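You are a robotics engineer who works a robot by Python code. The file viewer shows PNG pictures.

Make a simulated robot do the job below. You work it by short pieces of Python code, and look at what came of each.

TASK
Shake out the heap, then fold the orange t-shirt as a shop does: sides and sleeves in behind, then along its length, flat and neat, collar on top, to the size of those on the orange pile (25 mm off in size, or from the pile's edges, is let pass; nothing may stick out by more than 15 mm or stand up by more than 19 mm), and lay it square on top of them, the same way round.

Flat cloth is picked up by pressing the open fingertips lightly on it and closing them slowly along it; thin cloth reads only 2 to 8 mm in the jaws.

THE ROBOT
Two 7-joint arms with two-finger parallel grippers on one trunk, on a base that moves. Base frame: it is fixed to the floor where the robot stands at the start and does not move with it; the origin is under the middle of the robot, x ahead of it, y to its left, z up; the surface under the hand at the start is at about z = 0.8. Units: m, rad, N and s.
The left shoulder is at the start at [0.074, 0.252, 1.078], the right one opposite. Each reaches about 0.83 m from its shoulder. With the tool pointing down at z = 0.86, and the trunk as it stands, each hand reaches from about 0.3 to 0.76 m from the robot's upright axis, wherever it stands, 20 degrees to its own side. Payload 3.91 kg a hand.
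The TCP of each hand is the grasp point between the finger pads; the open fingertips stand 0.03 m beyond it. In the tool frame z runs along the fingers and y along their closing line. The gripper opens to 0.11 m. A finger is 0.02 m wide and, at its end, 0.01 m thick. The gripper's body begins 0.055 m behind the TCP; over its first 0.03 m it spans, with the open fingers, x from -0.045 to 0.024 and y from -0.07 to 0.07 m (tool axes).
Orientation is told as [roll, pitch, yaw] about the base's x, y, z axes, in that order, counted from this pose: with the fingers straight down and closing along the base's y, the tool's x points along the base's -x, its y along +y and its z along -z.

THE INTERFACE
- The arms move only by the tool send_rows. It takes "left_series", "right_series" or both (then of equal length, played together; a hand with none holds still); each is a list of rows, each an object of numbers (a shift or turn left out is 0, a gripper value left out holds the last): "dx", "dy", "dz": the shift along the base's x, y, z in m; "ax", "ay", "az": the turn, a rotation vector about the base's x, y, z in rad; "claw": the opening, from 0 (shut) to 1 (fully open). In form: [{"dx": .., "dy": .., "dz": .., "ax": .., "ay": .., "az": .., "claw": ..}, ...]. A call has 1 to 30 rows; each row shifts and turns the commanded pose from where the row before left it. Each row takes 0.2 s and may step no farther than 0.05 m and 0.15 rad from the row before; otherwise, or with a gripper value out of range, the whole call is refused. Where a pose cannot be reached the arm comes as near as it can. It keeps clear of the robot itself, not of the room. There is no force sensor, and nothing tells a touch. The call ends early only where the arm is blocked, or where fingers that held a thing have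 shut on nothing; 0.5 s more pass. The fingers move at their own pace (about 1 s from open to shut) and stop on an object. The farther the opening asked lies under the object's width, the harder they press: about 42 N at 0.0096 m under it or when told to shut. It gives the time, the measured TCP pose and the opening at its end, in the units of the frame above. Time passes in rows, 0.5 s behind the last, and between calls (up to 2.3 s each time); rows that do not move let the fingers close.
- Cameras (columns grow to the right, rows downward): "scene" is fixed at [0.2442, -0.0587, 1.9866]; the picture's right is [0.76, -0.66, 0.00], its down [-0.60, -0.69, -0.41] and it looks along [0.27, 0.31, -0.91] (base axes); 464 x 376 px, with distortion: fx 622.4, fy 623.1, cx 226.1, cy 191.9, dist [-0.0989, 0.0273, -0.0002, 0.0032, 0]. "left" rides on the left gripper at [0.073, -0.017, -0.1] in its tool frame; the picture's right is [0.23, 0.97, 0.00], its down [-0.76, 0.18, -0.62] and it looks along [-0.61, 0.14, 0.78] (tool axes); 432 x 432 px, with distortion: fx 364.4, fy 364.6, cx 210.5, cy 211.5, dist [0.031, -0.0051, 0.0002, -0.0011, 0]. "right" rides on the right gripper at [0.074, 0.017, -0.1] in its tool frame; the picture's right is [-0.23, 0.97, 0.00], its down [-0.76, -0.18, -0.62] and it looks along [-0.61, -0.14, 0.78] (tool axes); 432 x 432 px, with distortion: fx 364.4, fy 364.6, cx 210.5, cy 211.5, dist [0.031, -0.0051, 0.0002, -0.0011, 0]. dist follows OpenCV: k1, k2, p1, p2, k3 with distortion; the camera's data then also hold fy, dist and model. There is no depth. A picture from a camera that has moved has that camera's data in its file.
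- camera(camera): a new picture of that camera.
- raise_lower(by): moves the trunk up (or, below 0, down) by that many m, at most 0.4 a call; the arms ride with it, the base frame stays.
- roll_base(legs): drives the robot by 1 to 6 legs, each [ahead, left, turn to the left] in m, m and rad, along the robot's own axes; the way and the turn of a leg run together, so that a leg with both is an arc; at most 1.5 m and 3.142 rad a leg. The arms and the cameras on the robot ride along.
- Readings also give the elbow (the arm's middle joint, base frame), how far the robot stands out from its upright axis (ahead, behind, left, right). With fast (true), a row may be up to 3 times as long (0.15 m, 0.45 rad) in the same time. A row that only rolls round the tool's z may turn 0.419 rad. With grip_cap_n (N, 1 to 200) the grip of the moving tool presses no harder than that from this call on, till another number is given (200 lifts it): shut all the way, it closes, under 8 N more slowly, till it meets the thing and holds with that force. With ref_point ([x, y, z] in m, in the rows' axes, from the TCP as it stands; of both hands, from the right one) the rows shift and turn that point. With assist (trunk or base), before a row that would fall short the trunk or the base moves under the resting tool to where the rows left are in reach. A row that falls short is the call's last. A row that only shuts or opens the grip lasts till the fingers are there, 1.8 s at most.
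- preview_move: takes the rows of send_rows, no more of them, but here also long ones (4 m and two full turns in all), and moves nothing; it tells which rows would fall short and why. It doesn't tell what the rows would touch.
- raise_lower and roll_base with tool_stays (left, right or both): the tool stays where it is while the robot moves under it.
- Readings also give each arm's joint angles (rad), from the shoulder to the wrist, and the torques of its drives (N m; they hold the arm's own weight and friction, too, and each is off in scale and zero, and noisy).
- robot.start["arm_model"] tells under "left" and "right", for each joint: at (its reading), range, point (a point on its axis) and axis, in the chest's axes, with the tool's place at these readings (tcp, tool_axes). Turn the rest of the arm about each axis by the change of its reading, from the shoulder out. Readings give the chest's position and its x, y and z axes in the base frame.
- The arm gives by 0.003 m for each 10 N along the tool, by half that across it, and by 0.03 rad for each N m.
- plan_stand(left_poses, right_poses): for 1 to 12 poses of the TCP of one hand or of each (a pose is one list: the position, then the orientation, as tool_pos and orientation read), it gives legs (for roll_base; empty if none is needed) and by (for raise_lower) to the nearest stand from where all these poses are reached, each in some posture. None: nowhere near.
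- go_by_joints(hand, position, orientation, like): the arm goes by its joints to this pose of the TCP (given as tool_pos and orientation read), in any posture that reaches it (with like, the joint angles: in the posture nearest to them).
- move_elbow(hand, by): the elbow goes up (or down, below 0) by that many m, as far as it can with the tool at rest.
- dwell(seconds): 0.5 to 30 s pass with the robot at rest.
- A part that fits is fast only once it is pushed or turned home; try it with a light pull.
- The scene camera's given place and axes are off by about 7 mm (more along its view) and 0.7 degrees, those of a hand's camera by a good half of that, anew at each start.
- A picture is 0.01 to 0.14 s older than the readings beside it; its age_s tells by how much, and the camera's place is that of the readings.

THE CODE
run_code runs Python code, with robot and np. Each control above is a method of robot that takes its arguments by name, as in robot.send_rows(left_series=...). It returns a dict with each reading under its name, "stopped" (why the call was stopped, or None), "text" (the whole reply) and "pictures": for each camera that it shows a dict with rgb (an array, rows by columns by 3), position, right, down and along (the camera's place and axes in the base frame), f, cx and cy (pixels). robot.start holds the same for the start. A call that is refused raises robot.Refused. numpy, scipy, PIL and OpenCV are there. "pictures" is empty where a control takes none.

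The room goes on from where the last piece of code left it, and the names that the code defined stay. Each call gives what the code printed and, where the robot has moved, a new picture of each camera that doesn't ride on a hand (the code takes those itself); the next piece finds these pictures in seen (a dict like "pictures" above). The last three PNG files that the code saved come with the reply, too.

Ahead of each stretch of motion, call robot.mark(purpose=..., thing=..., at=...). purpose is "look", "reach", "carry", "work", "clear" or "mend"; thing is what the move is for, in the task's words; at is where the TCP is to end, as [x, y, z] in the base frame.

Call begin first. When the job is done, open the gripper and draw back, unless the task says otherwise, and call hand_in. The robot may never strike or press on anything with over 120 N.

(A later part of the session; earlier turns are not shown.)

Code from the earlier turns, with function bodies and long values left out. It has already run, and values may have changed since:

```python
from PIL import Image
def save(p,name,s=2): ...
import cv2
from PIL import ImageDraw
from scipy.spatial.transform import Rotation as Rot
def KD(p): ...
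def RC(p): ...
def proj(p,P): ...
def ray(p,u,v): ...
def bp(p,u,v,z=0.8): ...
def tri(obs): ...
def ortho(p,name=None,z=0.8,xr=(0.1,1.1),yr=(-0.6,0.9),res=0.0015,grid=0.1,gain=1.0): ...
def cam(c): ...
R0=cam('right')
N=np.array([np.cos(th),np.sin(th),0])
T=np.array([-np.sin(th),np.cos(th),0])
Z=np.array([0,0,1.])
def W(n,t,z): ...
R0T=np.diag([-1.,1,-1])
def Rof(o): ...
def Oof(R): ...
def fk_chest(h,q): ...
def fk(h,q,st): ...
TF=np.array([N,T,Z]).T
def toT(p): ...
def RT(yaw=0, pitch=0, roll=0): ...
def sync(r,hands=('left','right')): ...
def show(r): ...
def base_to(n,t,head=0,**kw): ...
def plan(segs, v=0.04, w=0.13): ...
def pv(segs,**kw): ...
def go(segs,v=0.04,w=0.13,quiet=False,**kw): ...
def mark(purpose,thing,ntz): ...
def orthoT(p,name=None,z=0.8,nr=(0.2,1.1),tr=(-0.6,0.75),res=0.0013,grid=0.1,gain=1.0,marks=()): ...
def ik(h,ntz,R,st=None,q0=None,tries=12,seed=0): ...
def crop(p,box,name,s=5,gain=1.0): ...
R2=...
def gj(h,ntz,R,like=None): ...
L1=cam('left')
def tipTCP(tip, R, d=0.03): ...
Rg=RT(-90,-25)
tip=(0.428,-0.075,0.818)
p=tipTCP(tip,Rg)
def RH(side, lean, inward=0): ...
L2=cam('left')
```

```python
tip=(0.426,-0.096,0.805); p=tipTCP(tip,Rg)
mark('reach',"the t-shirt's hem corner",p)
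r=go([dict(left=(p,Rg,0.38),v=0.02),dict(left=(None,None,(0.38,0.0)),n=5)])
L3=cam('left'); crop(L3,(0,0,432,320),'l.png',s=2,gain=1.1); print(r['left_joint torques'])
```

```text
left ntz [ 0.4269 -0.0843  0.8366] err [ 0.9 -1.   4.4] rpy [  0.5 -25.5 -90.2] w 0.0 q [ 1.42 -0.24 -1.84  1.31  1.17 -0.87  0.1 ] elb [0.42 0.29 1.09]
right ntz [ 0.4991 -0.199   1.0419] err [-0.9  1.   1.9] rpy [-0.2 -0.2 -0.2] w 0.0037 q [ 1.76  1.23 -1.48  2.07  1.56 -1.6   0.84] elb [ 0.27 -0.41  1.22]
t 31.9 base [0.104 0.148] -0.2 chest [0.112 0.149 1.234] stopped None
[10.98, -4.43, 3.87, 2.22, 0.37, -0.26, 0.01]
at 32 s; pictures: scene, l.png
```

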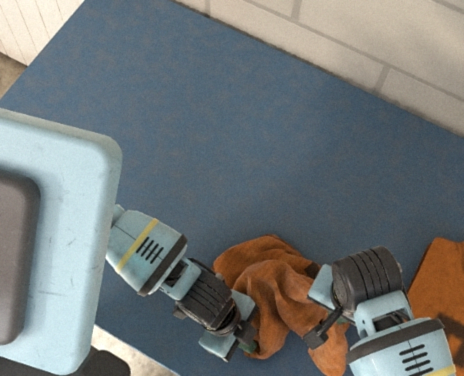

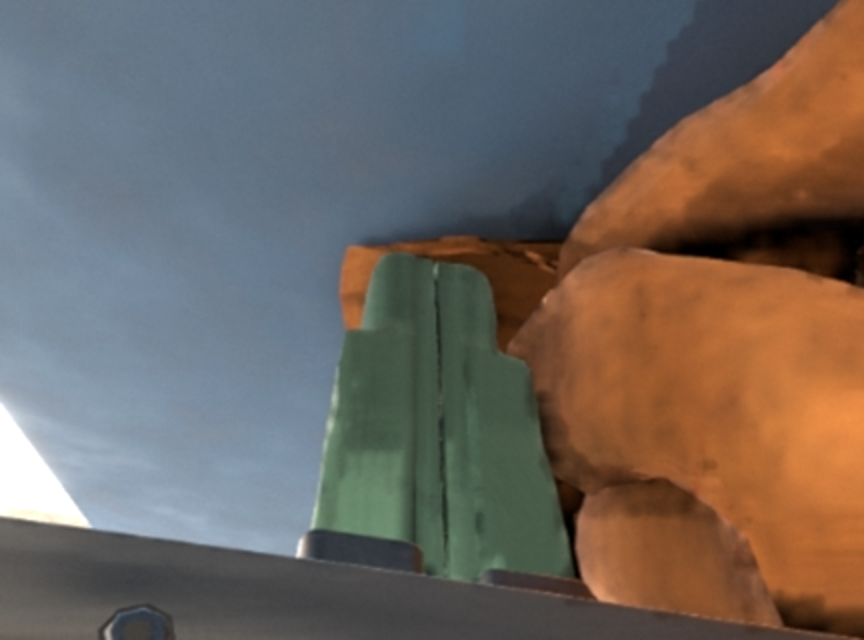

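```python
for nm,obs in [('corner L1 L3',[(L1,79,151),(L3,345/2,247/2)]),('corner L2 L3',[(L2,620/3,264/3),(L3,345/2,247/2)])]:
    X,e=tri(obs); print(nm,toT(X).round(4),e)
Rm=Rof(r['left_orientation']); P=np.array(r['left_tool_pos'])
for x in [-0.01,0.01]:
    Q=P+Rm@np.array([x,0,0.03]); print(toT(Q).round(4),proj(L3,Q)*2)
# table height by photo-consistency of the table's texture between hand pictures
def ncc_height(pa,pb,nr,tr,zs,res=0.001):
    out=[]
    for z in zs:
        a=orthoT(pa,z=z,nr=nr,tr=tr,res=res).astype(np.float32); b=orthoT(pb,z=z,nr=nr,tr=tr,res=res).astype(np.float32)
        m=(a.sum(2)>30)&(b.sum(2)>30)&(a[...,2]>a[...,0]*1.1)&(b[...,2]>b[...,0]*1.1)&(a[...,2]>a[...,1])&(b[...,2]>b[...,1])
        m=cv2.erode(m.astype(np.uint8),np.ones((9,9)))>0
        def f(x):
            g=x[...,0]/(x[...,2]+1); mm=m.astype(np.float32)
            return cv2.GaussianBlur(g*mm,(0,0),1.5)/(cv2.GaussianBlur(mm,(0,0),1.5)+1e-6)-cv2.GaussianBlur(g*mm,(0,0),10)/(cv2.GaussianBlur(mm,(0,0),10)+1e-6)
        out.append((round(z,3),int(m.sum()),round(float(np.corrcoef(f(a)[m],f(b)[m])[0,1]),2) if m.sum()>100 else None))
    return out
zs=np.arange(0.77,0.825,0.005)
print(ncc_height(L1,L2,(0.33,0.6),(-0.2,0.1),zs)); print(ncc_height(L1,L3,(0.33,0.6),(-0.2,0.1),zs)); print(ncc_height(L1,R0,(0.33,0.6),(-0.3,0.1),zs)); print(ncc_height(R2,R0,(0.33,0.6),(-0.3,0.1),zs))
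```

```text
corner L1 L3 [ 0.4147 -0.0766  0.8139] [array([-6.1, -4.2]), array([16.8,  4.8])]
corner L2 L3 [ 0.4134 -0.0093  0.8711] [array([-14.7, -12.9]), array([38.5, 31.7])]
[ 0.4271 -0.1062  0.8138] [414.30558679 354.54690047]
[ 0.4272 -0.0882  0.8052] [436.82860382 271.06785173]
[(np.float64(0.77), 4718, 0.68), (np.float64(0.775), 4762, 0.67), (np.float64(0.78), 4813, 0.65), (np.float64(0.785), 4847, 0.69), (np.float64(0.79), 4894, 0.69), (np.float64(0.795), 4956, 0.64), (np.float64(0.8), 5030, 0.55), (np.float64(0.805), 5086, 0.42), (np.float64(0.81), 5202, 0.28), (np.float64(0.815), 5330, 0.11), (np.float64(0.82), 5449, -0.06)]
[(np.float64(0.77), 2646, 0.45), (np.float64(0.775), 2566, 0.55), (np.float64(0.78), 2461, 0.63), (np.float64(0.785), 2316, 0.69), (np.float64(0.79), 2183, 0.7), (np.float64(0.795), 2037, 0.64), (np.float64(0.8), 1874, 0.54), (np.float64(0.805), 1708, 0.39), (np.float64(0.81), 1529, 0.26), (np.float64(0.815), 1356, 0.15), (np.float64(0.82), 1199, 0.12)]
[(np.float64(0.77), 20349, -0.12), (np.float64(0.775), 19616, -0.08), (np.float64(0.78), 18945, 0.01), (np.float64(0.785), 18197, 0.11), (np.float64(0.79), 17629, 0.23), (np.float64(0.795), 16843, 0.35), (np.float64(0.8), 16216, 0.45), (np.float64(0.805), 15229, 0.47), (np.float64(0.81), 14541, 0.44), (np.float64(0.815), 13655, 0.37), (np.float64(0.82), 12724, 0.29)]
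[(np.float64(0.77), 25437, 0.23), (np.float64(0.775), 25086, 0.37), (np.float64(0.78), 24656, 0.54), (np.float64(0.785), 24124, 0.7), (np.float64(0.79), 23438, 0.81), (np.float64(0.795), 22727, 0.79), (np.float64(0.8), 21590, 0.65), (np.float64(0.805), 20588, 0.46), (np.float64(0.81), 19576, 0.26), (np.float64(0.815), 18577, 0.09), (np.float64(0.82), 17588, -0.02)]
at 32 s; pictures: none, as the robot has not moved
```

```python
ZT=0.79
print(toT(bp(L3,345/2,247/2,0.797)).round(3))
tip=(0.426,-0.108,0.793); p=tipTCP(tip,Rg)
mark('mend',"the t-shirt's hem corner",p)
r=go([dict(left=(tipTCP((0.426,-0.10,0.812),Rg),Rg,0.40),n=3),dict(left=(p,Rg,0.40),n=2)])
print(r['left_joint torques'])
L4=cam('left'); crop(L4,(0,0,432,320),'l.png',s=2,gain=1.1)
```

```text
[ 0.409 -0.097  0.797]
left ntz [ 0.4269 -0.0949  0.8346] err [ 0.9  0.4 14.4] rpy [  1.8 -25.6 -90.5] w 0.044 q [ 1.41 -0.28 -1.84  1.25  1.15 -0.87  0.1 ] elb [0.41 0.28 1.09]
right ntz [ 0.498  -0.1978  1.0415] err [-2.   2.2  1.5] rpy [-0.3 -0.2 -0.1] w 0.0037 q [ 1.76  1.23 -1.48  2.07  1.56 -1.6   0.84] elb [ 0.27 -0.41  1.22]
t 33.4 base [0.104 0.148] -0.2 chest [0.111 0.151 1.234] stopped None
[4.15, -1.58, -2.98, -0.6, 0.79, -0.92, 0.19]
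at 33 s; pictures: scene, l.png
```

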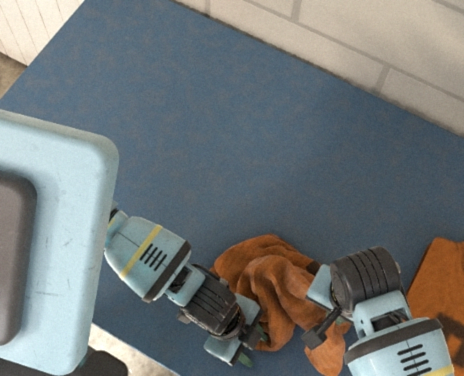

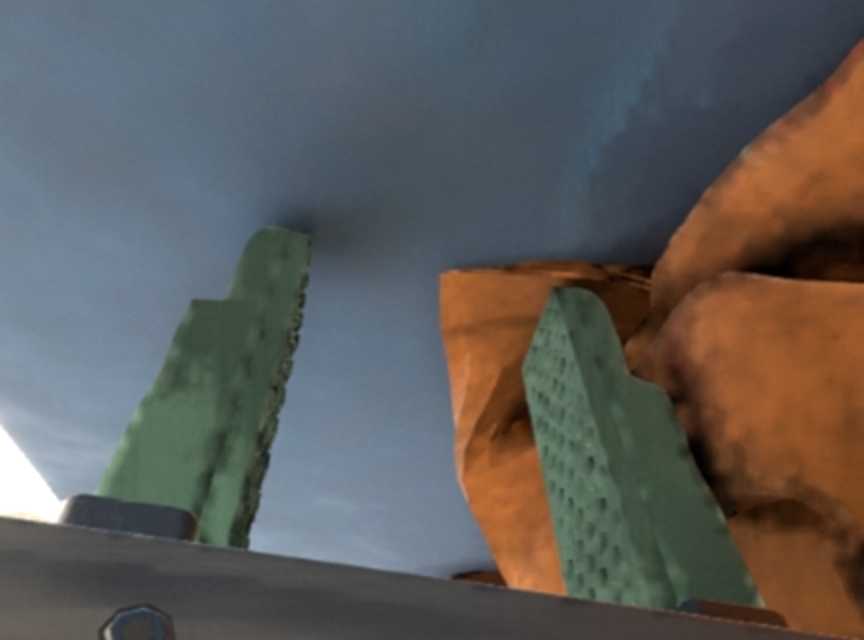

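```python
ZT=0.80
mark('mend',"the t-shirt's hem corner",(0.39,-0.095,0.83))
r=go([dict(left=((0.426,-0.095,0.830),Rg,0.40),n=1),dict(left=((0.388,-0.095,0.830),Rg,0.40),n=4)])
print(r['left_joint torques'])
L4=cam('left'); crop(L4,(0,0,432,320),'l.png',s=2,gain=1.1);orthoT(L4,'o2.png',z=0.803,nr=(0.33,0.53),tr=(-0.2,0.0),res=0.0003,gain=1.1,grid=0.02)
```

```text
left ntz [ 0.3913 -0.0959  0.8355] err [ 3.3 -0.9  5.5] rpy [  1.4 -25.3 -90.5] w 0.0444 q [ 1.41 -0.28 -1.87  1.36  1.08 -0.9   0.23] elb [0.41 0.28 1.09]
right ntz [ 0.4987 -0.1991  1.0421] err [-1.3  0.9  2.1] rpy [-0.2 -0.3 -0.2] w 0.0037 q [ 1.76  1.23 -1.48  2.07  1.56 -1.6   0.84] elb [ 0.27 -0.41  1.22]
t 34.8 base [0.104 0.148] -0.2 chest [0.112 0.149 1.233] stopped None
[7.76, -4.66, 2.13, 2.86, 1.09, -0.52, 0.2]
at 35 s; pictures: scene, l.png, o2.png
```

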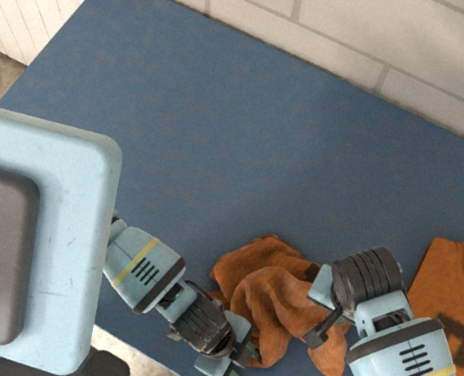

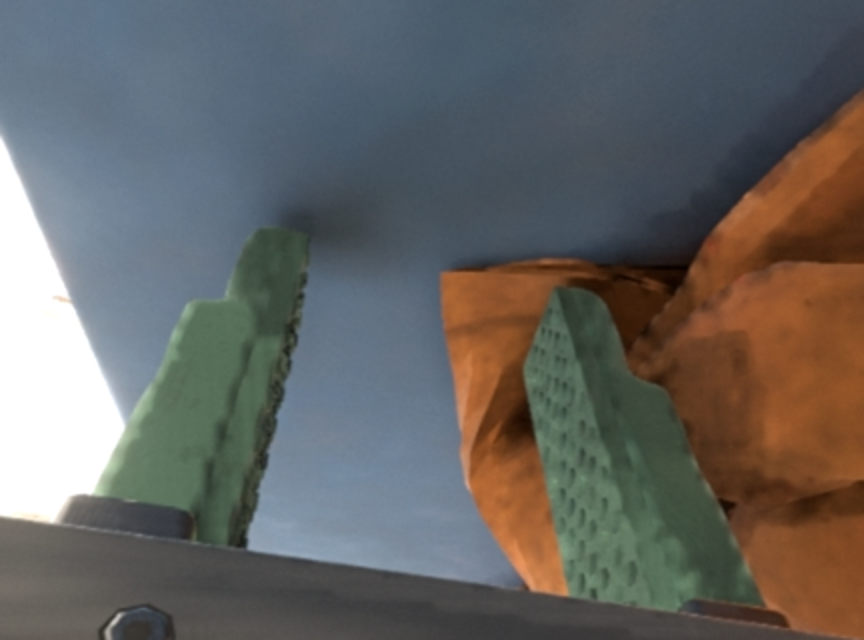

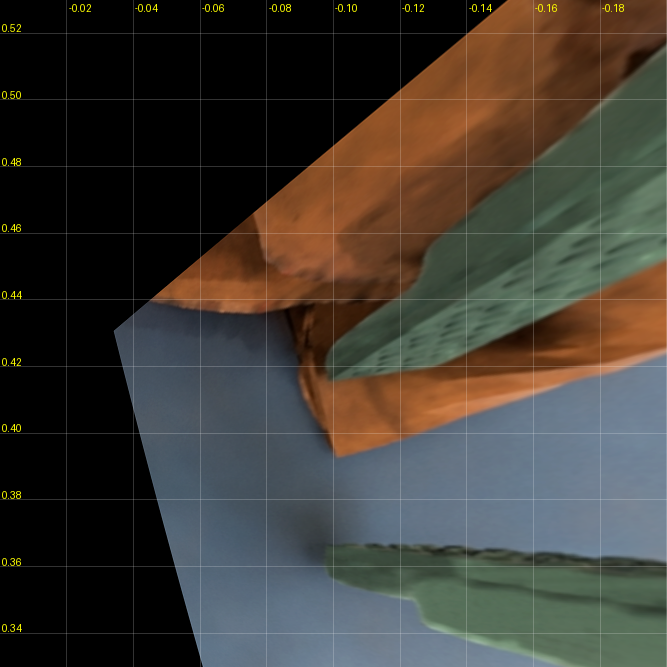

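```python
Rg=RT(-90,-25,8)
tip=(0.412,-0.120,0.798); p=tipTCP(tip,Rg)
mark('mend',"the t-shirt's hem corner",p)
r=go([dict(left=((0.389,-0.097,0.846),None,0.42),n=1),dict(left=(tipTCP((0.410,-0.116,0.818),Rg),Rg,0.46),n=2),dict(left=(p,Rg,0.46),n=2)])
L4=cam('left')
r=go([dict(left=(None,None,(0.46,0.2)),n=4)])
L5=cam('left')
Image.fromarray(np.hstack([L4['rgb'][:320],L5['rgb'][:320]])).resize((1728,640),Image.BICUBIC).save('l.png')
```

```text
left ntz [ 0.4079 -0.1055  0.8352] err [ 0.1  2.  10.3] rpy [  7.1 -25.3 -90.1] w 0.0506 q [ 1.16 -0.27 -1.62  1.31  0.75 -1.11  0.11] elb [0.38 0.28 1.03]
right ntz [ 0.4989 -0.1979  1.0417] err [-1.1  2.1  1.7] rpy [-0.3 -0.2 -0.1] w 0.0037 q [ 1.76  1.23 -1.48  2.07  1.56 -1.6   0.84] elb [ 0.27 -0.41  1.22]
t 36.9 base [0.104 0.148] -0.2 chest [0.112 0.15  1.234] stopped None
left ntz [ 0.4033 -0.1068  0.8336] err [-4.5  0.7  8.7] rpy [  6.9 -25.3 -90.4] w 0.0224 q [ 1.15 -0.28 -1.63  1.31  0.75 -1.11  0.11] elb [0.37 0.28 1.03]
right ntz [ 0.4983 -0.1987  1.0427] err [-1.7  1.3  2.7] rpy [-0.3 -0.3 -0.2] w 0.0037 q [ 1.76  1.23 -1.48  2.07  1.56 -1.6   0.84] elb [ 0.27 -0.41  1.22]
t 38.1 base [0.104 0.148] -0.2 chest [0.111 0.15  1.234] stopped None
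at 38 s; pictures: scene, l.png
```

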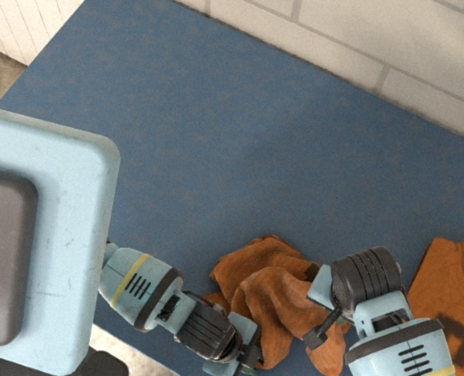

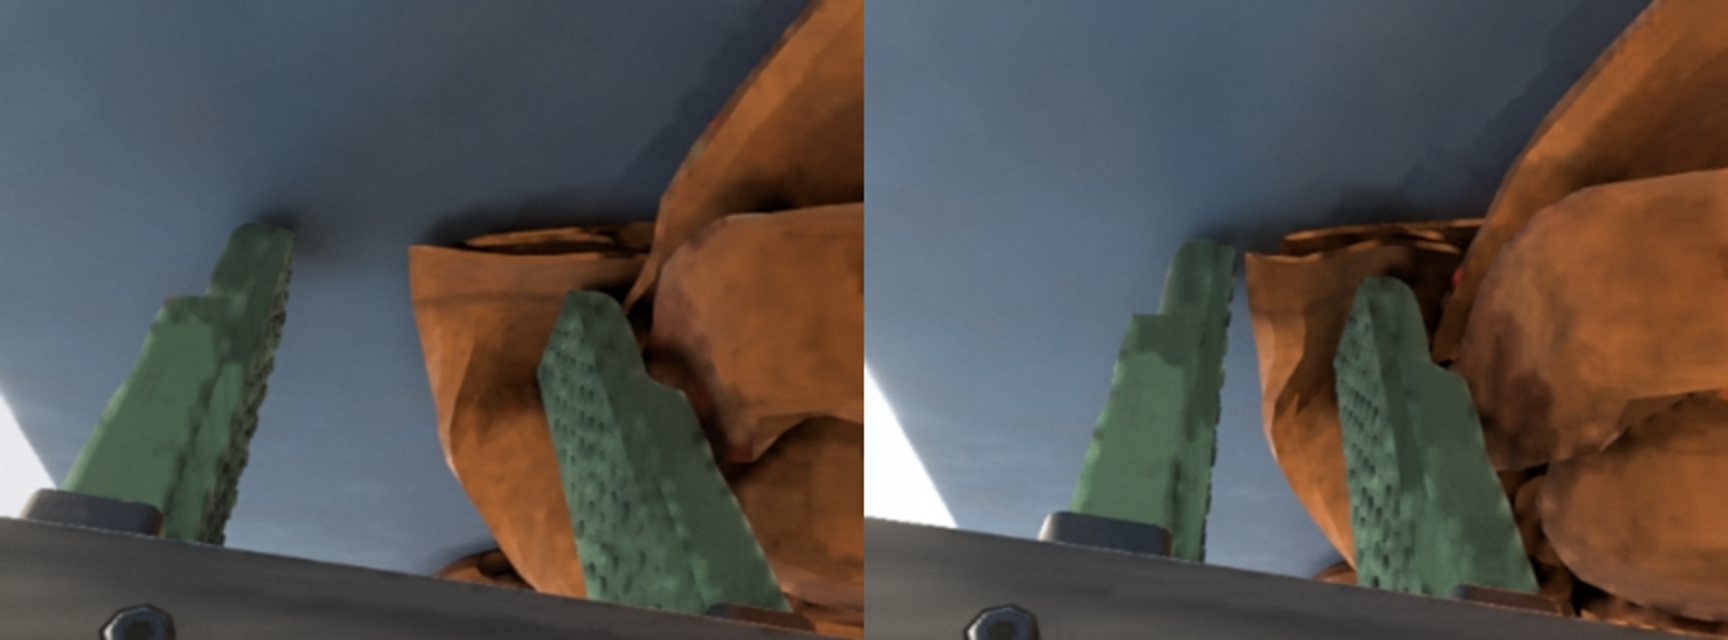

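```python
p2=(p[0],p[1],p[2]+0.005)
r=go([dict(left=(p2,None,(0.2,0.0)),n=3),dict(left=(None,None,0.0),n=1)])
L5=cam('left'); crop(L5,(0,0,432,320),'l.png',s=2,gain=1.1)
```

```text
left ntz [ 0.4086 -0.1084  0.8344] err [ 0.7 -0.9  4.5] rpy [  8.3 -25.2 -90.3] w 0.0026 q [ 1.16 -0.28 -1.63  1.31  0.73 -1.11  0.13] elb [0.37 0.28 1.03]
right ntz [ 0.4989 -0.1989  1.0421] err [-1.1  1.1  2.1] rpy [-0.2 -0.3 -0.1] w 0.0037 q [ 1.76  1.23 -1.48  2.07  1.56 -1.6   0.84] elb [ 0.27 -0.41  1.22]
t 40.1 base [0.104 0.148] -0.2 chest [0.112 0.149 1.234] stopped None
at 40 s; pictures: scene, l.png
```

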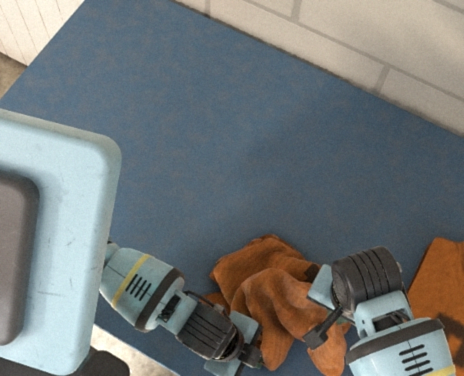

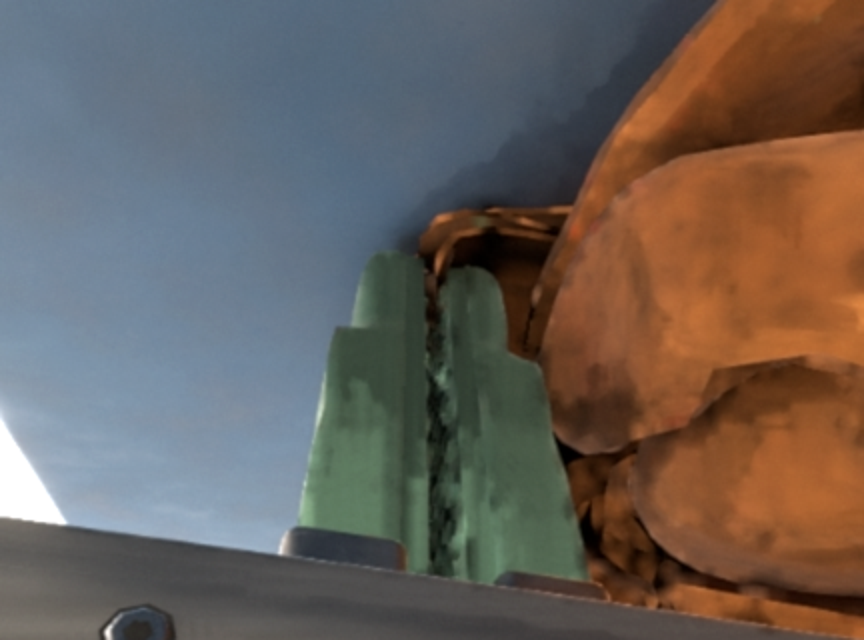

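```python
segs=[dict(left=((0.43,-0.06,0.90),RT(-90,-20,5),0.0),right=((0.50,-0.20,1.08),RT(10,0),0.0)),
      dict(left=((0.52,0.20,1.15),RH('left',20,10),0.0),right=((0.53,-0.12,1.22),RH('right',15,0)@Rot.from_euler('z',35,degrees=True).as_matrix(),0.0)),
      dict(left=((0.60,0.33,1.48),RH('left',55,10),0.0),right=((0.60,-0.03,1.48),RH('right',55,10),0.0))]
print(Rot.from_matrix(TF.T@segs[1]['right'][1]@R0T).as_euler('xyz',degrees=True))
t=pv(segs)
if 'short' not in t:
    mark('work',"the heap",(0.60,0.33,1.48))
    r=go(segs)
    L=cam('left'); R=cam('right'); S=cam('scene')
    def both(name='h.png',g=1.2):
        global L,R
        L=cam('left'); R=cam('right')
        a=np.hstack([L['rgb'][::-1,::-1],R['rgb'][::-1,::-1]]); a=np.clip(a*g,0,255).astype(np.uint8)
        Image.fromarray(a).resize((1728,864),Image.BICUBIC).save(name)
    both(); save(S,'s.png')
```

```text
[-12.3796054   -8.53725763  55.92760227]
23 rows: every row is in reach
left ntz [0.6009 0.3301 1.48  ] err [0.9 0.1 0. ] rpy [ 55.5  -5.6 -98.4] w 0.0024 q [ 2.28  0.62 -1.    1.65  1.29 -1.71 -0.69] elb [0.38 0.57 1.37]
right ntz [ 0.5999 -0.029   1.4815] err [-0.1  1.   1.5] rpy [-55.9  -5.7  98.4] w 0.0035 q [ 2.38  0.65 -1.14  1.65  1.36 -1.62 -0.66] elb [ 0.36 -0.28  1.39]
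t 45.9 base [0.104 0.148] -0.2 chest [0.112 0.149 1.234] stopped None
at 46 s; pictures: scene, h.png, s.png
```

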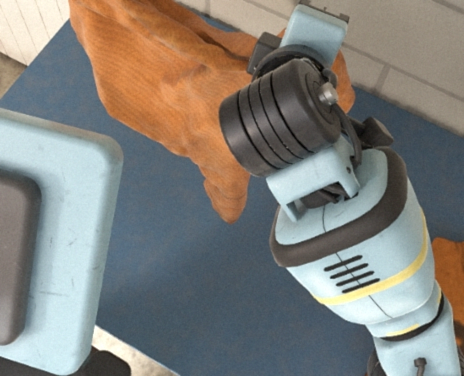

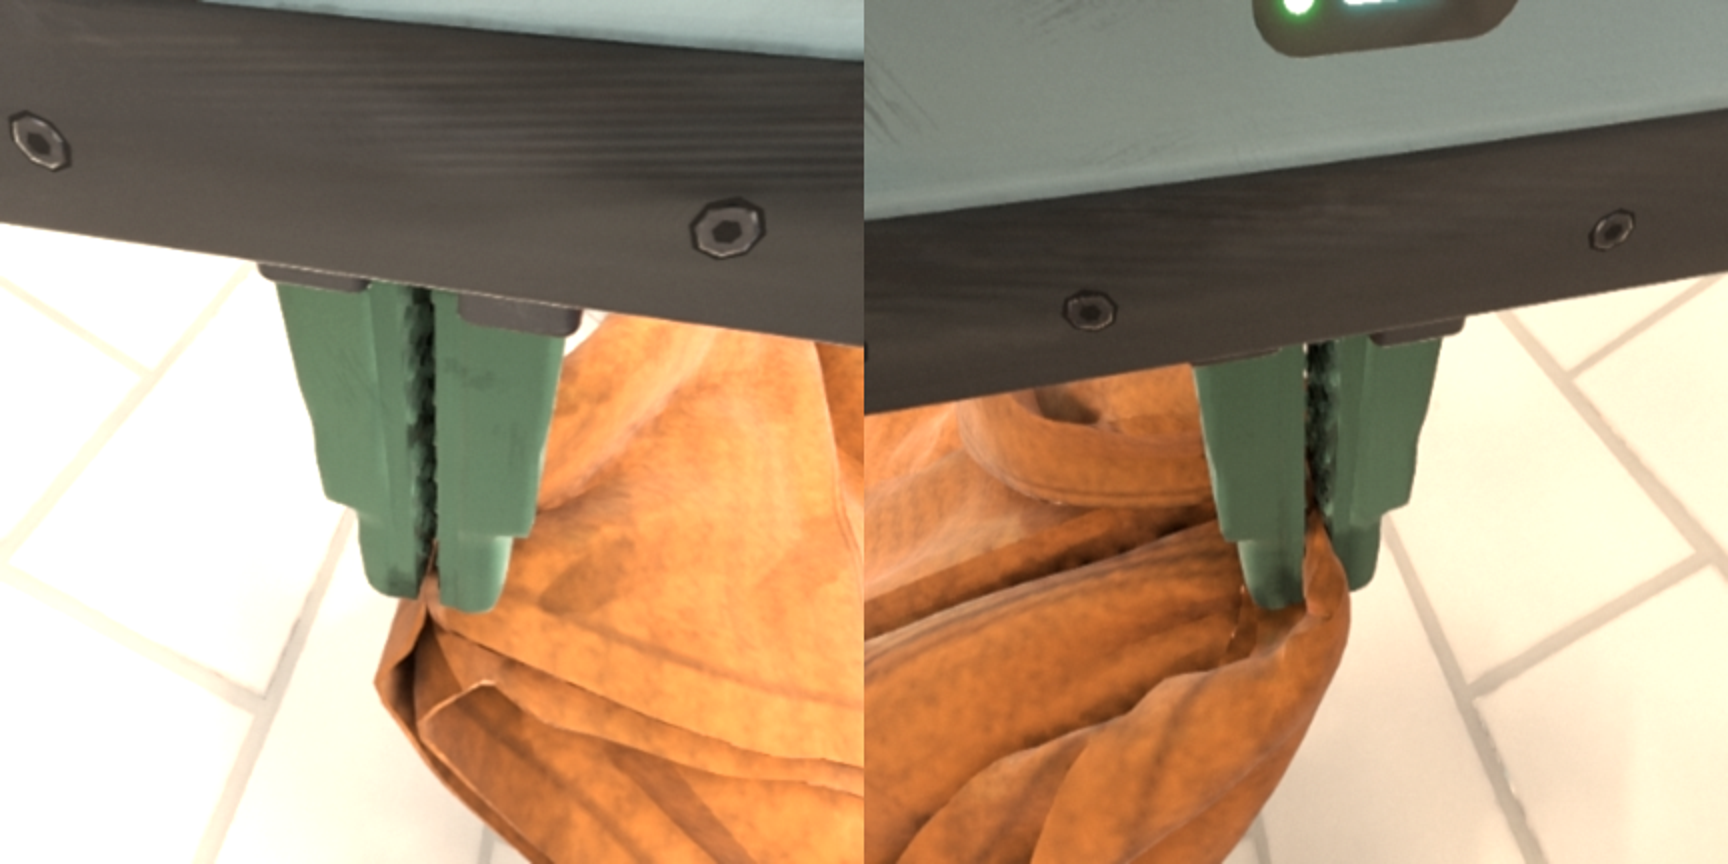

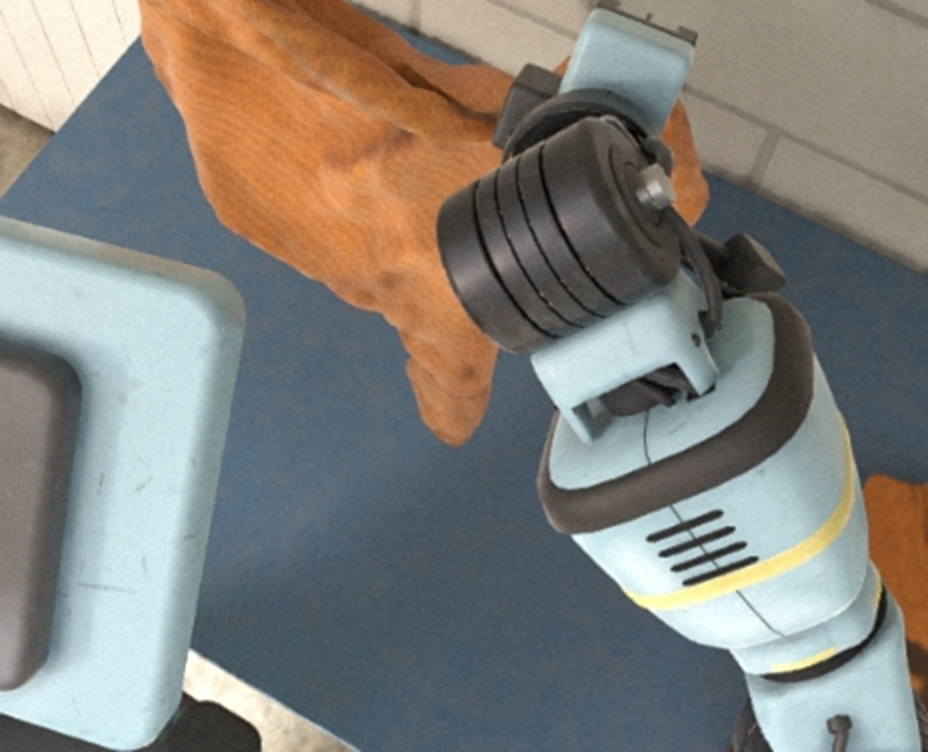

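```python
def vert(p,name,n=0.62,tr=(-0.35,0.6),zr=(0.75,1.6),res=0.001,gain=1.2):
    zs=np.arange(zr[1],zr[0],-res); ts=np.arange(tr[1],tr[0],-res); A,B=np.meshgrid(zs,ts,indexing='ij')
    uv=proj(p,n*N+B[...,None]*T+A[...,None]*Z).astype(np.float32)
    im=np.clip(cv2.remap(p['rgb'],uv[...,0],uv[...,1],cv2.INTER_CUBIC)*gain,0,255).astype(np.uint8)
    I=Image.fromarray(im); d=ImageDraw.Draw(I,'RGBA')
    for x in np.arange(np.ceil(zr[0]*10)/10,zr[1],0.1):
        r=(zr[1]-x)/res; d.line([(0,r),(I.width,r)],fill=(255,255,255,50)); d.text((2,r-11),'%.2f'%x,fill=(255,255,0,255))
    for y in np.arange(np.ceil(tr[0]*10)/10,tr[1],0.1):
        c=(tr[1]-y)/res; d.line([(c,0),(c,I.height)],fill=(255,255,255,50)); d.text((c+2,2),'%.2f'%y,fill=(255,255,0,255))
    I.save(name)
vert(S,'v.png')
```

```text
at 46 s; pictures: v.png
```

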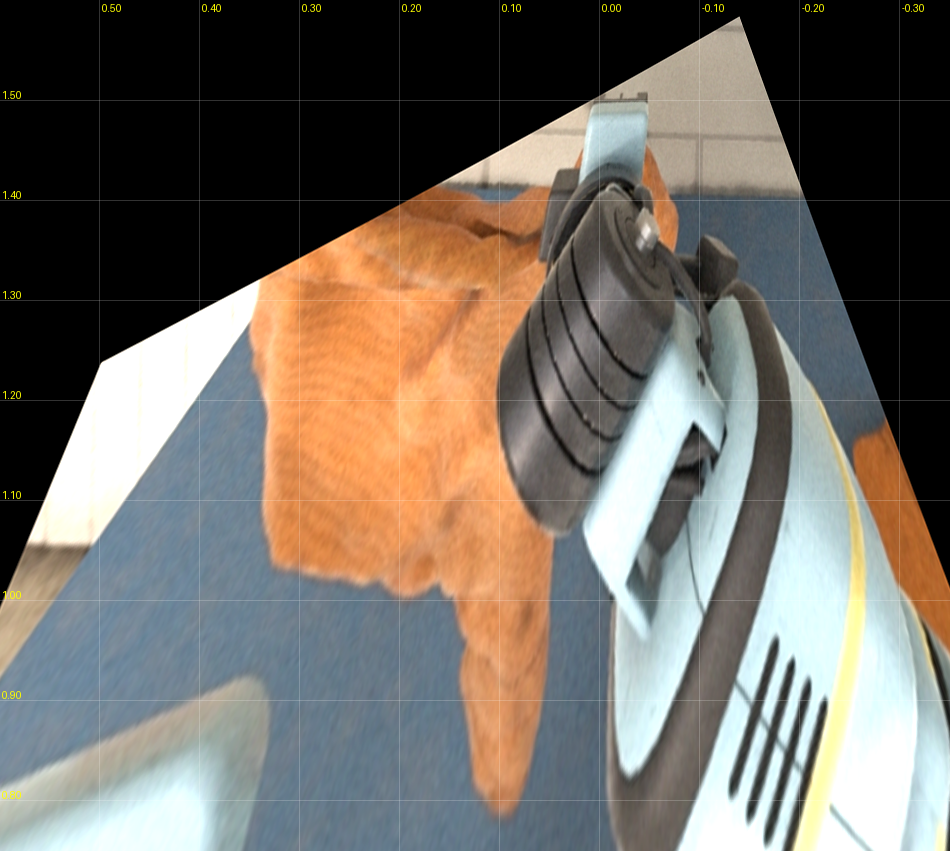

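```python
print(r['left_joint torques'],r['right_joint torques'])
mark('work',"the heap",(0.56,0.40,1.50))
r=go([dict(left=((0.56,0.40,1.50),RH('left',45,10),0.0),right=((0.56,-0.02,1.50),RH('right',45,10),0.0),n=4)])
print(r['left_joint torques'],r['right_joint torques'])
both(g=1.0); S=cam('scene'); vert(S,'v.png',n=0.58)
```

```text
[14.6, -1.34, 5.42, -1.7, -0.84, 0.71, -0.01] [15.93, -0.86, 6.03, -2.96, -0.71, 0.55, -0.07]
left ntz [0.5613 0.3997 1.5   ] err [ 1.3 -0.3  0. ] rpy [ 45.4  -7.1 -97. ] w 0.0024 q [ 2.43  0.74 -1.06  1.54  1.55 -1.83 -0.79] elb [0.34 0.6  1.39]
right ntz [ 0.5588 -0.0187  1.5023] err [-1.2  1.3  2.3] rpy [-45.6  -7.2  96.9] w 0.0035 q [ 2.48  0.57 -1.13  1.53  1.54 -1.79 -0.63] elb [ 0.36 -0.26  1.42]
t 48.0 base [0.104 0.148] -0.2 chest [0.112 0.149 1.234] stopped None
[13.73, -3.22, 4.78, -2.22, -0.54, 0.36, -0.08] [15.81, -0.65, 5.07, -3.35, -0.47, 0.27, -0.17]
at 49 s; pictures: scene, h.png, v.png
```

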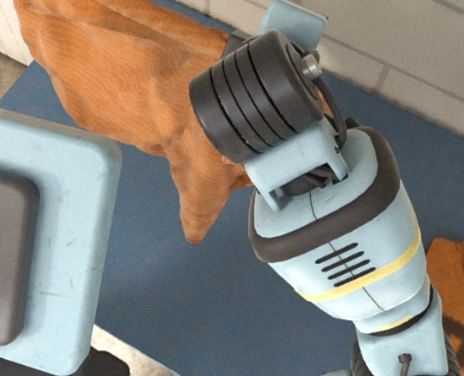

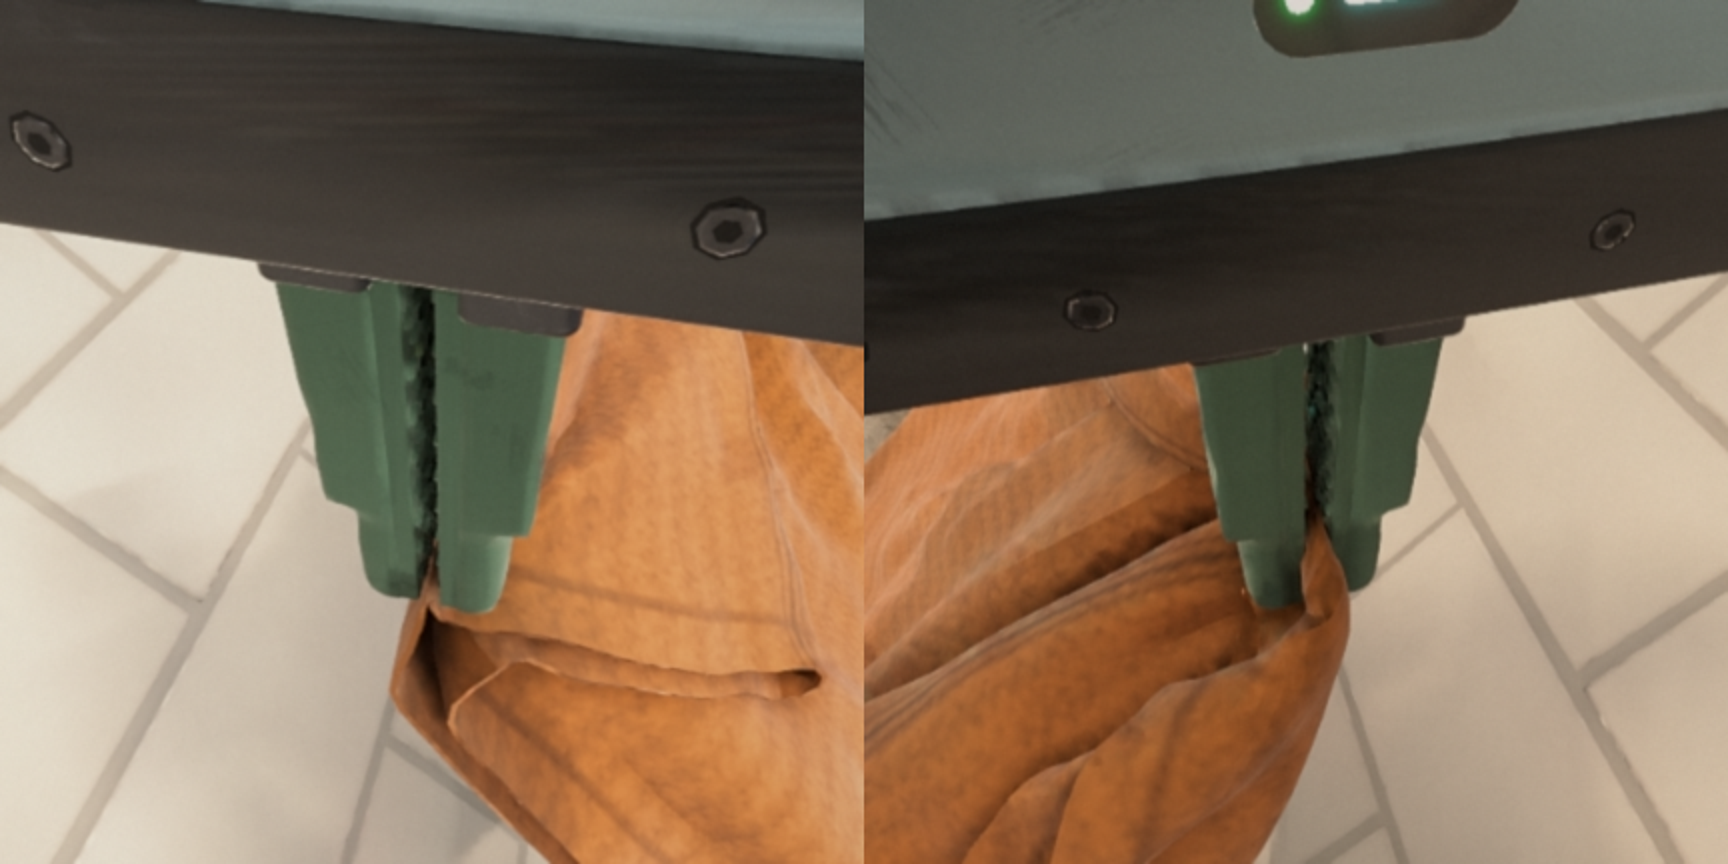

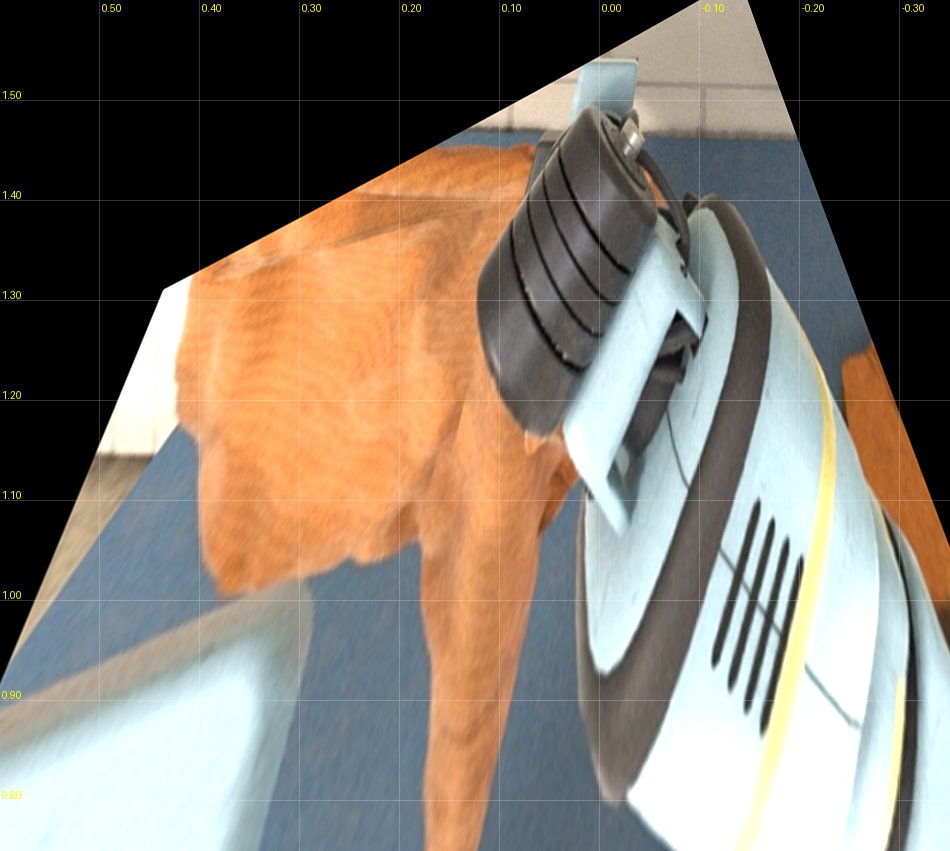

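```python
def pair(n,z,tl,tr,lean,inw=10,c=0.0): return dict(left=((n,tl,z),RH('left',lean,inw),c),right=((n,tr,z),RH('right',lean,inw),c))
segs=[]
for i in range(3):
    segs+=[dict(pair(0.64,1.58,0.40,-0.02,65),v=0.15,w=0.44),dict(n=1),dict(pair(0.54,1.49,0.40,-0.02,50),v=0.15,w=0.44),dict(n=1)]
segs+=[dict(pair(0.56,1.54,0.40,-0.02,55)),dict(n=3)]
t=pv(segs)
if 'short' not in t:
    mark('work',"the heap (shake it out)",(0.56,0.40,1.54))
    r=go(segs,fast=True)
    both(g=1.0); S=cam('scene'); vert(S,'v.png',n=0.58)
```

```text
17 rows: every row is in reach
left ntz [0.5607 0.4    1.5398] err [ 0.7  0.  -0.2] rpy [ 55.2  -5.6 -98.2] w 0.0024 q [ 2.48  0.73 -1.03  1.53  1.44 -1.77 -0.83] elb [0.34 0.6  1.4 ]
right ntz [ 0.5588 -0.0191  1.5421] err [-1.2  0.9  2.1] rpy [-55.5  -5.7  98.3] w 0.0035 q [ 2.52  0.56 -1.09  1.52  1.43 -1.74 -0.68] elb [ 0.35 -0.26  1.43]
t 55.7 base [0.104 0.148] -0.2 chest [0.114 0.149 1.232] stopped None
at 56 s; pictures: scene, h.png, v.png
```

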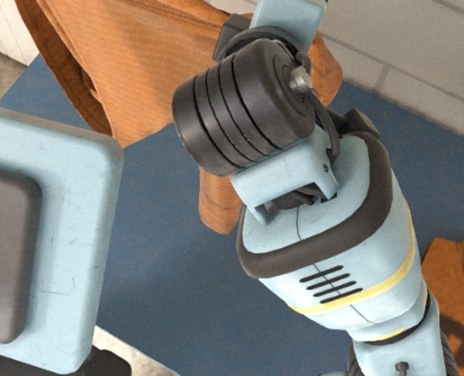

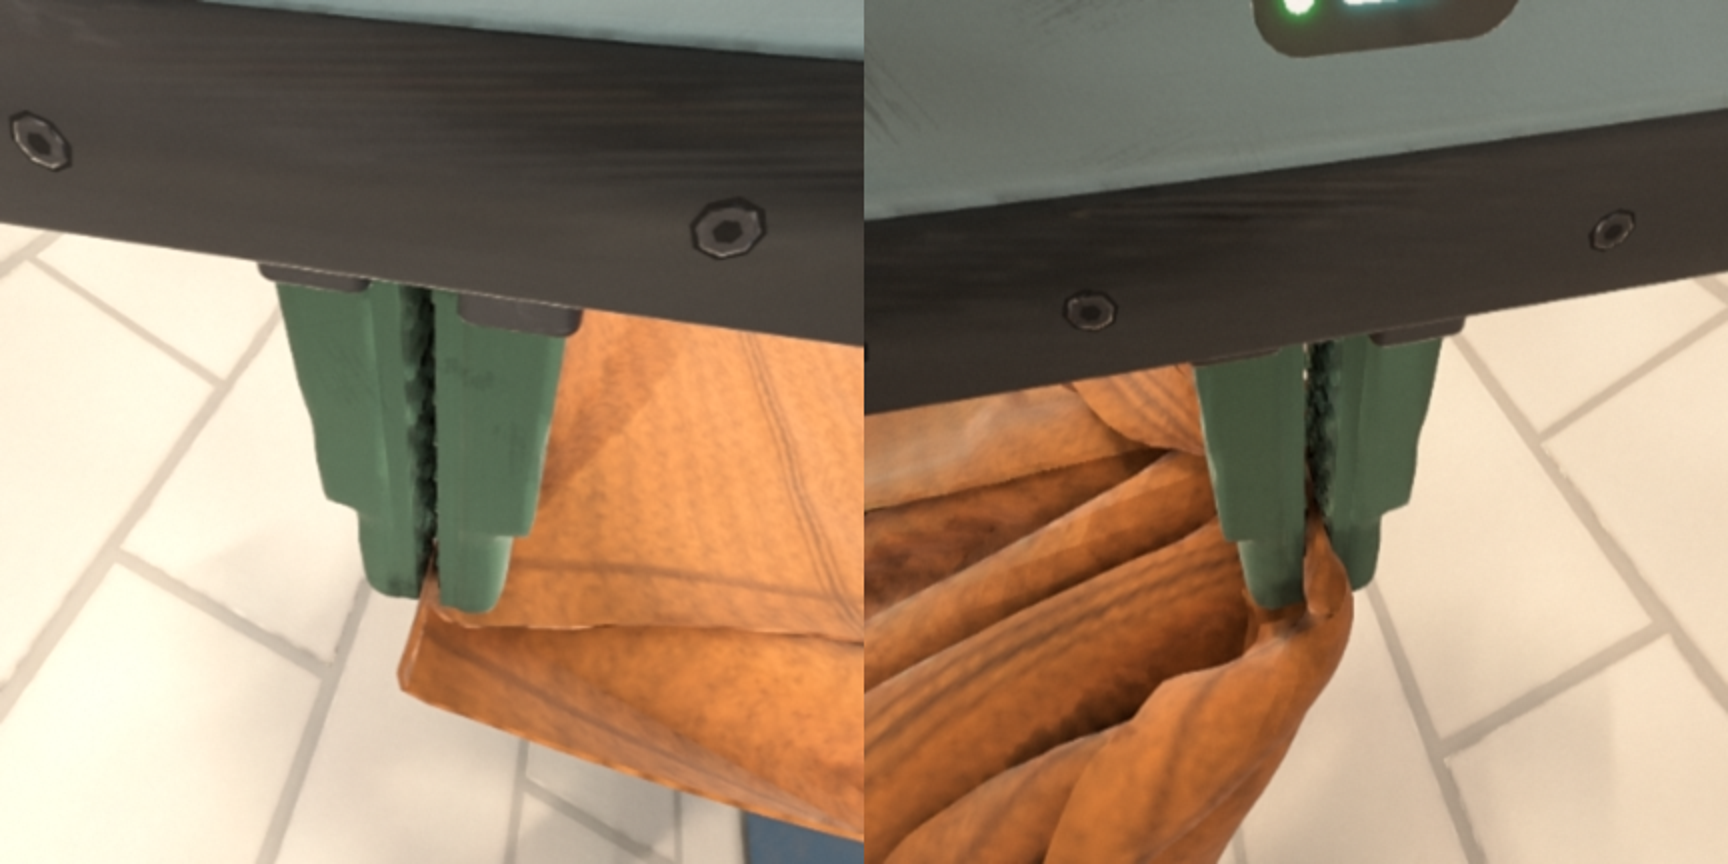

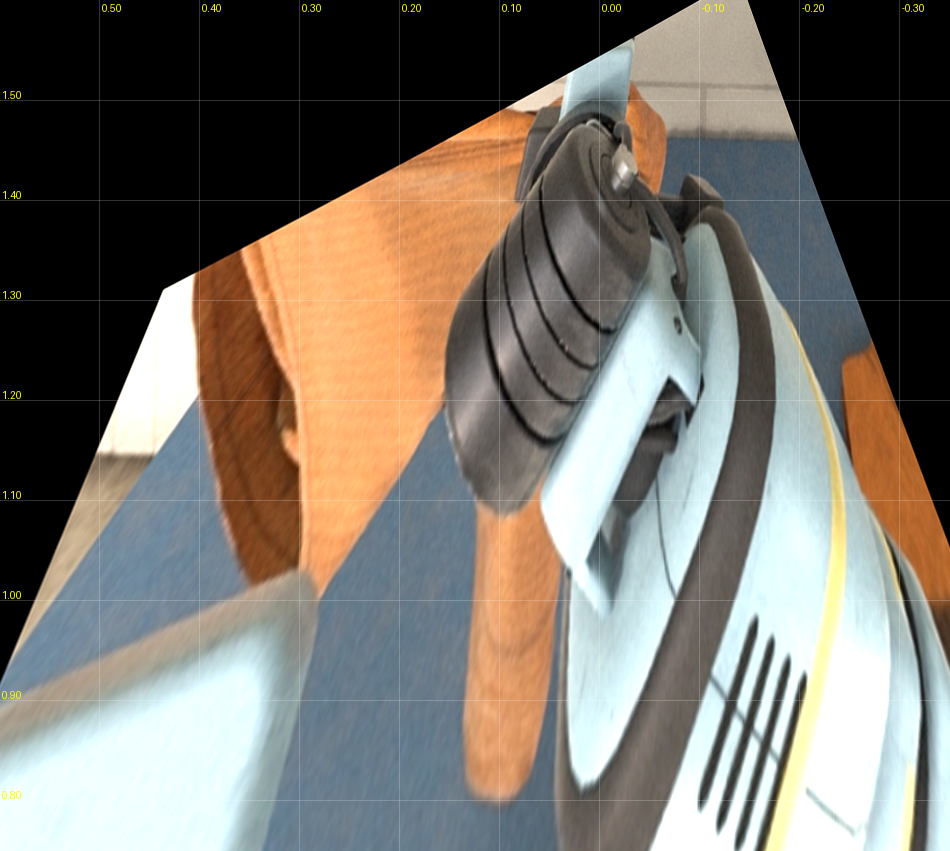

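```python
tl,tr_=0.42,0.0
fl=[dict(pair(0.50,1.54,tl,tr_,55),n=3),dict(pair(0.78,1.55,tl,tr_,85),v=0.145,w=0.44),dict(n=1),dict(pair(0.80,1.28,tl,tr_,70),v=0.145,w=0.44),dict(pair(0.72,1.12,tl,tr_,55),v=0.09,w=0.3),
    dict(pair(0.58,0.97,tl,tr_,35),v=0.06),dict(pair(0.46,0.89,tl,tr_,15),v=0.045),dict(pair(0.35,0.86,tl,tr_,5),v=0.04)]
rows,_=plan(fl); print(len(rows['left']))
pv(fl)
for h in ['left','right']: print(ik(h,*fl[-1][h][:2])[:3])
```

```text
21
21 rows: every row is in reach
[(np.float64(0.06), array([ 0.7 ,  1.31, -1.14,  2.45,  0.87, -1.16, -0.42]), array([0.19, 0.71, 1.13])), (np.float64(0.06), array([ 0.09,  1.07, -0.42,  2.45, -2.3 ,  1.42,  2.49]), array([0.13, 0.69, 1.05])), (np.float64(0.06), array([-0.91,  2.29,  0.21,  2.45, -2.58,  0.6 , -2.78]), array([0.35, 0.65, 1.29]))]
[(np.float64(0.08), array([ 1.11,  0.87, -1.58,  2.43,  0.75, -1.38, -0.01]), array([ 0.31, -0.34,  1.07])), (np.float64(0.08), array([ 0.52,  0.74, -0.94,  2.43, -2.5 ,  1.68,  2.78]), array([ 0.21, -0.31,  0.98])), (np.float64(0.08), array([ 1.66,  0.75, -2.18,  2.43, -2.38,  1.09, -2.82]), array([ 0.39, -0.31,  1.17]))]
at 59 s; pictures: scene
```

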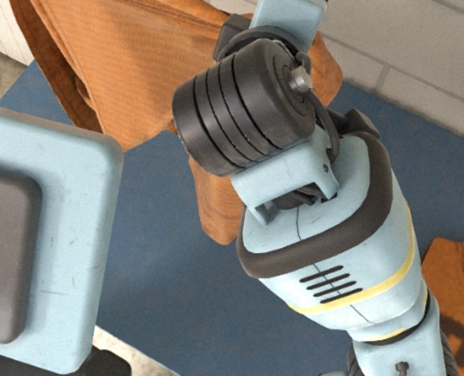

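```python
mark('work',"the t-shirt (spread it)",(0.46,tl,0.89))
r=go(fl[:-1],fast=True)
S=cam('scene'); orthoT(S,'o.png',z=0.81,tr=(-0.45,0.7),res=0.0011,gain=1.2)
```

```text
left ntz [0.4606 0.4197 0.8902] err [ 0.6 -0.3  0.2] rpy [ 15.2  -9.6 -92.3] w 0.0024 q [ 1.25  1.23 -1.5   2.28  0.94 -1.07 -0.43] elb [0.25 0.7  1.15]
right ntz [4.582e-01 3.000e-04 8.919e-01] err [-1.8  0.3  1.9] rpy [-15.3  -9.7  92.4] w 0.0035 q [ 1.37  0.84 -1.62  2.27  0.83 -1.27 -0.08] elb [ 0.35 -0.33  1.12]
t 63.2 base [0.104 0.148] -0.2 chest [0.113 0.149 1.233] stopped None
at 63 s; pictures: scene, o.png
```

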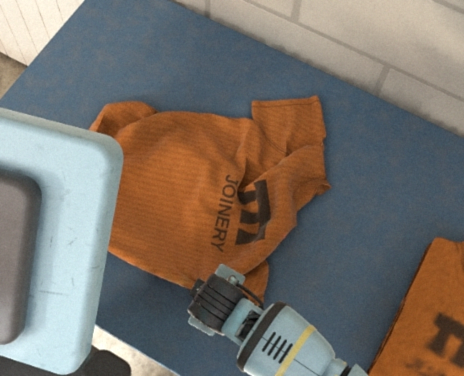

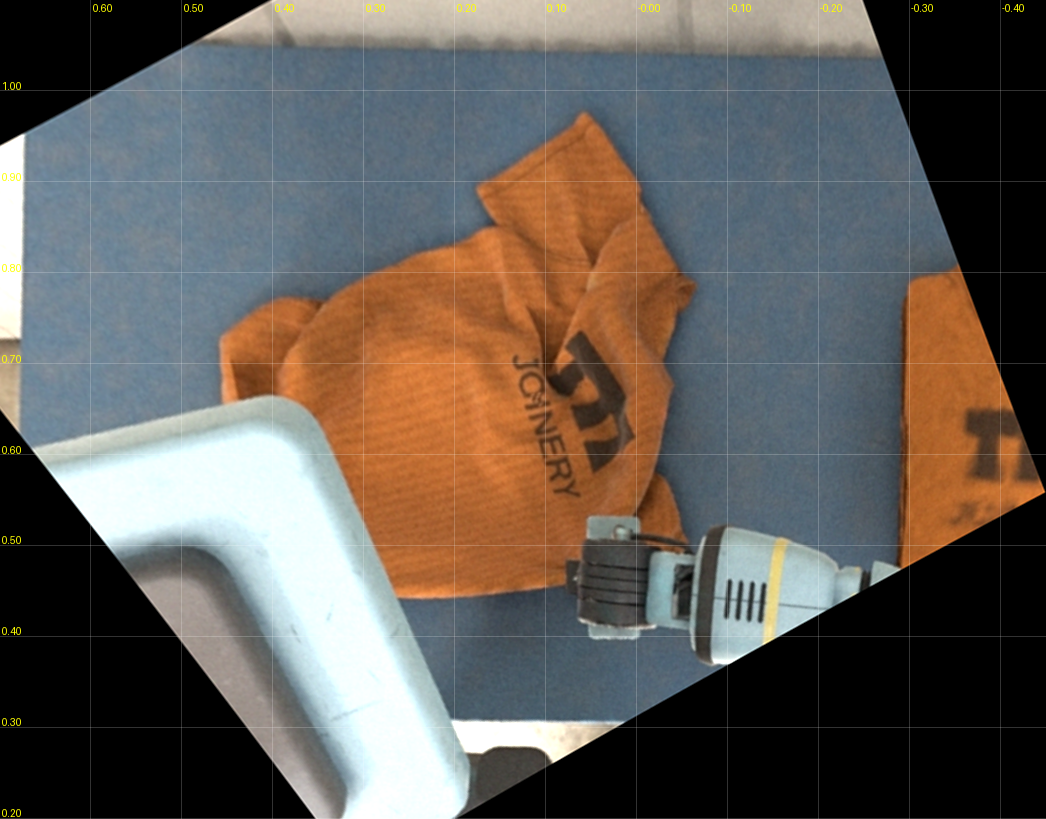

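```python
mark('work',"the t-shirt (spread it)",(0.38,tl,0.85))
r=go([dict(pair(0.38,0.85,tl,tr_,0),v=0.03)])
both(g=1.0)
mark('clear',"the t-shirt",(0.40,tl,1.02))
r=go([dict(left=(None,None,0.35),right=(None,None,0.35),n=1),dict(left=((0.39,tl+0.01,0.93),RH('left',0,5),0.6),right=((0.38,tr_-0.02,0.93),RH('right',0,5),0.6)),
      dict(left=((0.52,0.48,1.10),RT(-90,5),1.0),right=((0.47,-0.16,1.04),RT(75,5),1.0))])
S=cam('scene'); orthoT(S,'o.png',z=0.81,tr=(-0.45,0.7),res=0.0011,gain=1.2); both()
```

```text
left ntz [0.3803 0.4203 0.8503] err [0.3 0.3 0.3] rpy [  0.1  -9.8 -89.8] w 0.0024 q [ 1.16  1.24 -1.56  2.3   1.05 -1.11 -0.44] elb [0.24 0.71 1.14]
right ntz [ 3.782e-01 -2.000e-04  8.518e-01] err [-1.8 -0.2  1.8] rpy [  0.2 -10.2  89.9] w 0.0035 q [ 1.28  0.85 -1.69  2.29  0.96 -1.25 -0.06] elb [ 0.34 -0.33  1.1 ]
t 64.4 base [0.104 0.148] -0.2 chest [0.113 0.149 1.234] stopped None
left ntz [0.5206 0.4798 1.101 ] err [ 0.6 -0.2  1. ] rpy [ -0.2   5.1 -90.2] w 0.11 q [ 1.73  1.09 -1.25  2.    1.57 -1.87 -0.68] elb [0.31 0.68 1.22]
right ntz [ 0.4688 -0.1603  1.0416] err [-1.2 -0.3  1.6] rpy [-0.2  4.9 75.1] w 0.11 q [ 1.7   1.15 -1.42  2.2   1.53 -1.71 -0.26] elb [ 0.29 -0.4   1.21]
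t 67.3 base [0.104 0.148] -0.2 chest [0.113 0.149 1.234] stopped None
at 67 s; pictures: scene, o.png, h.png
```

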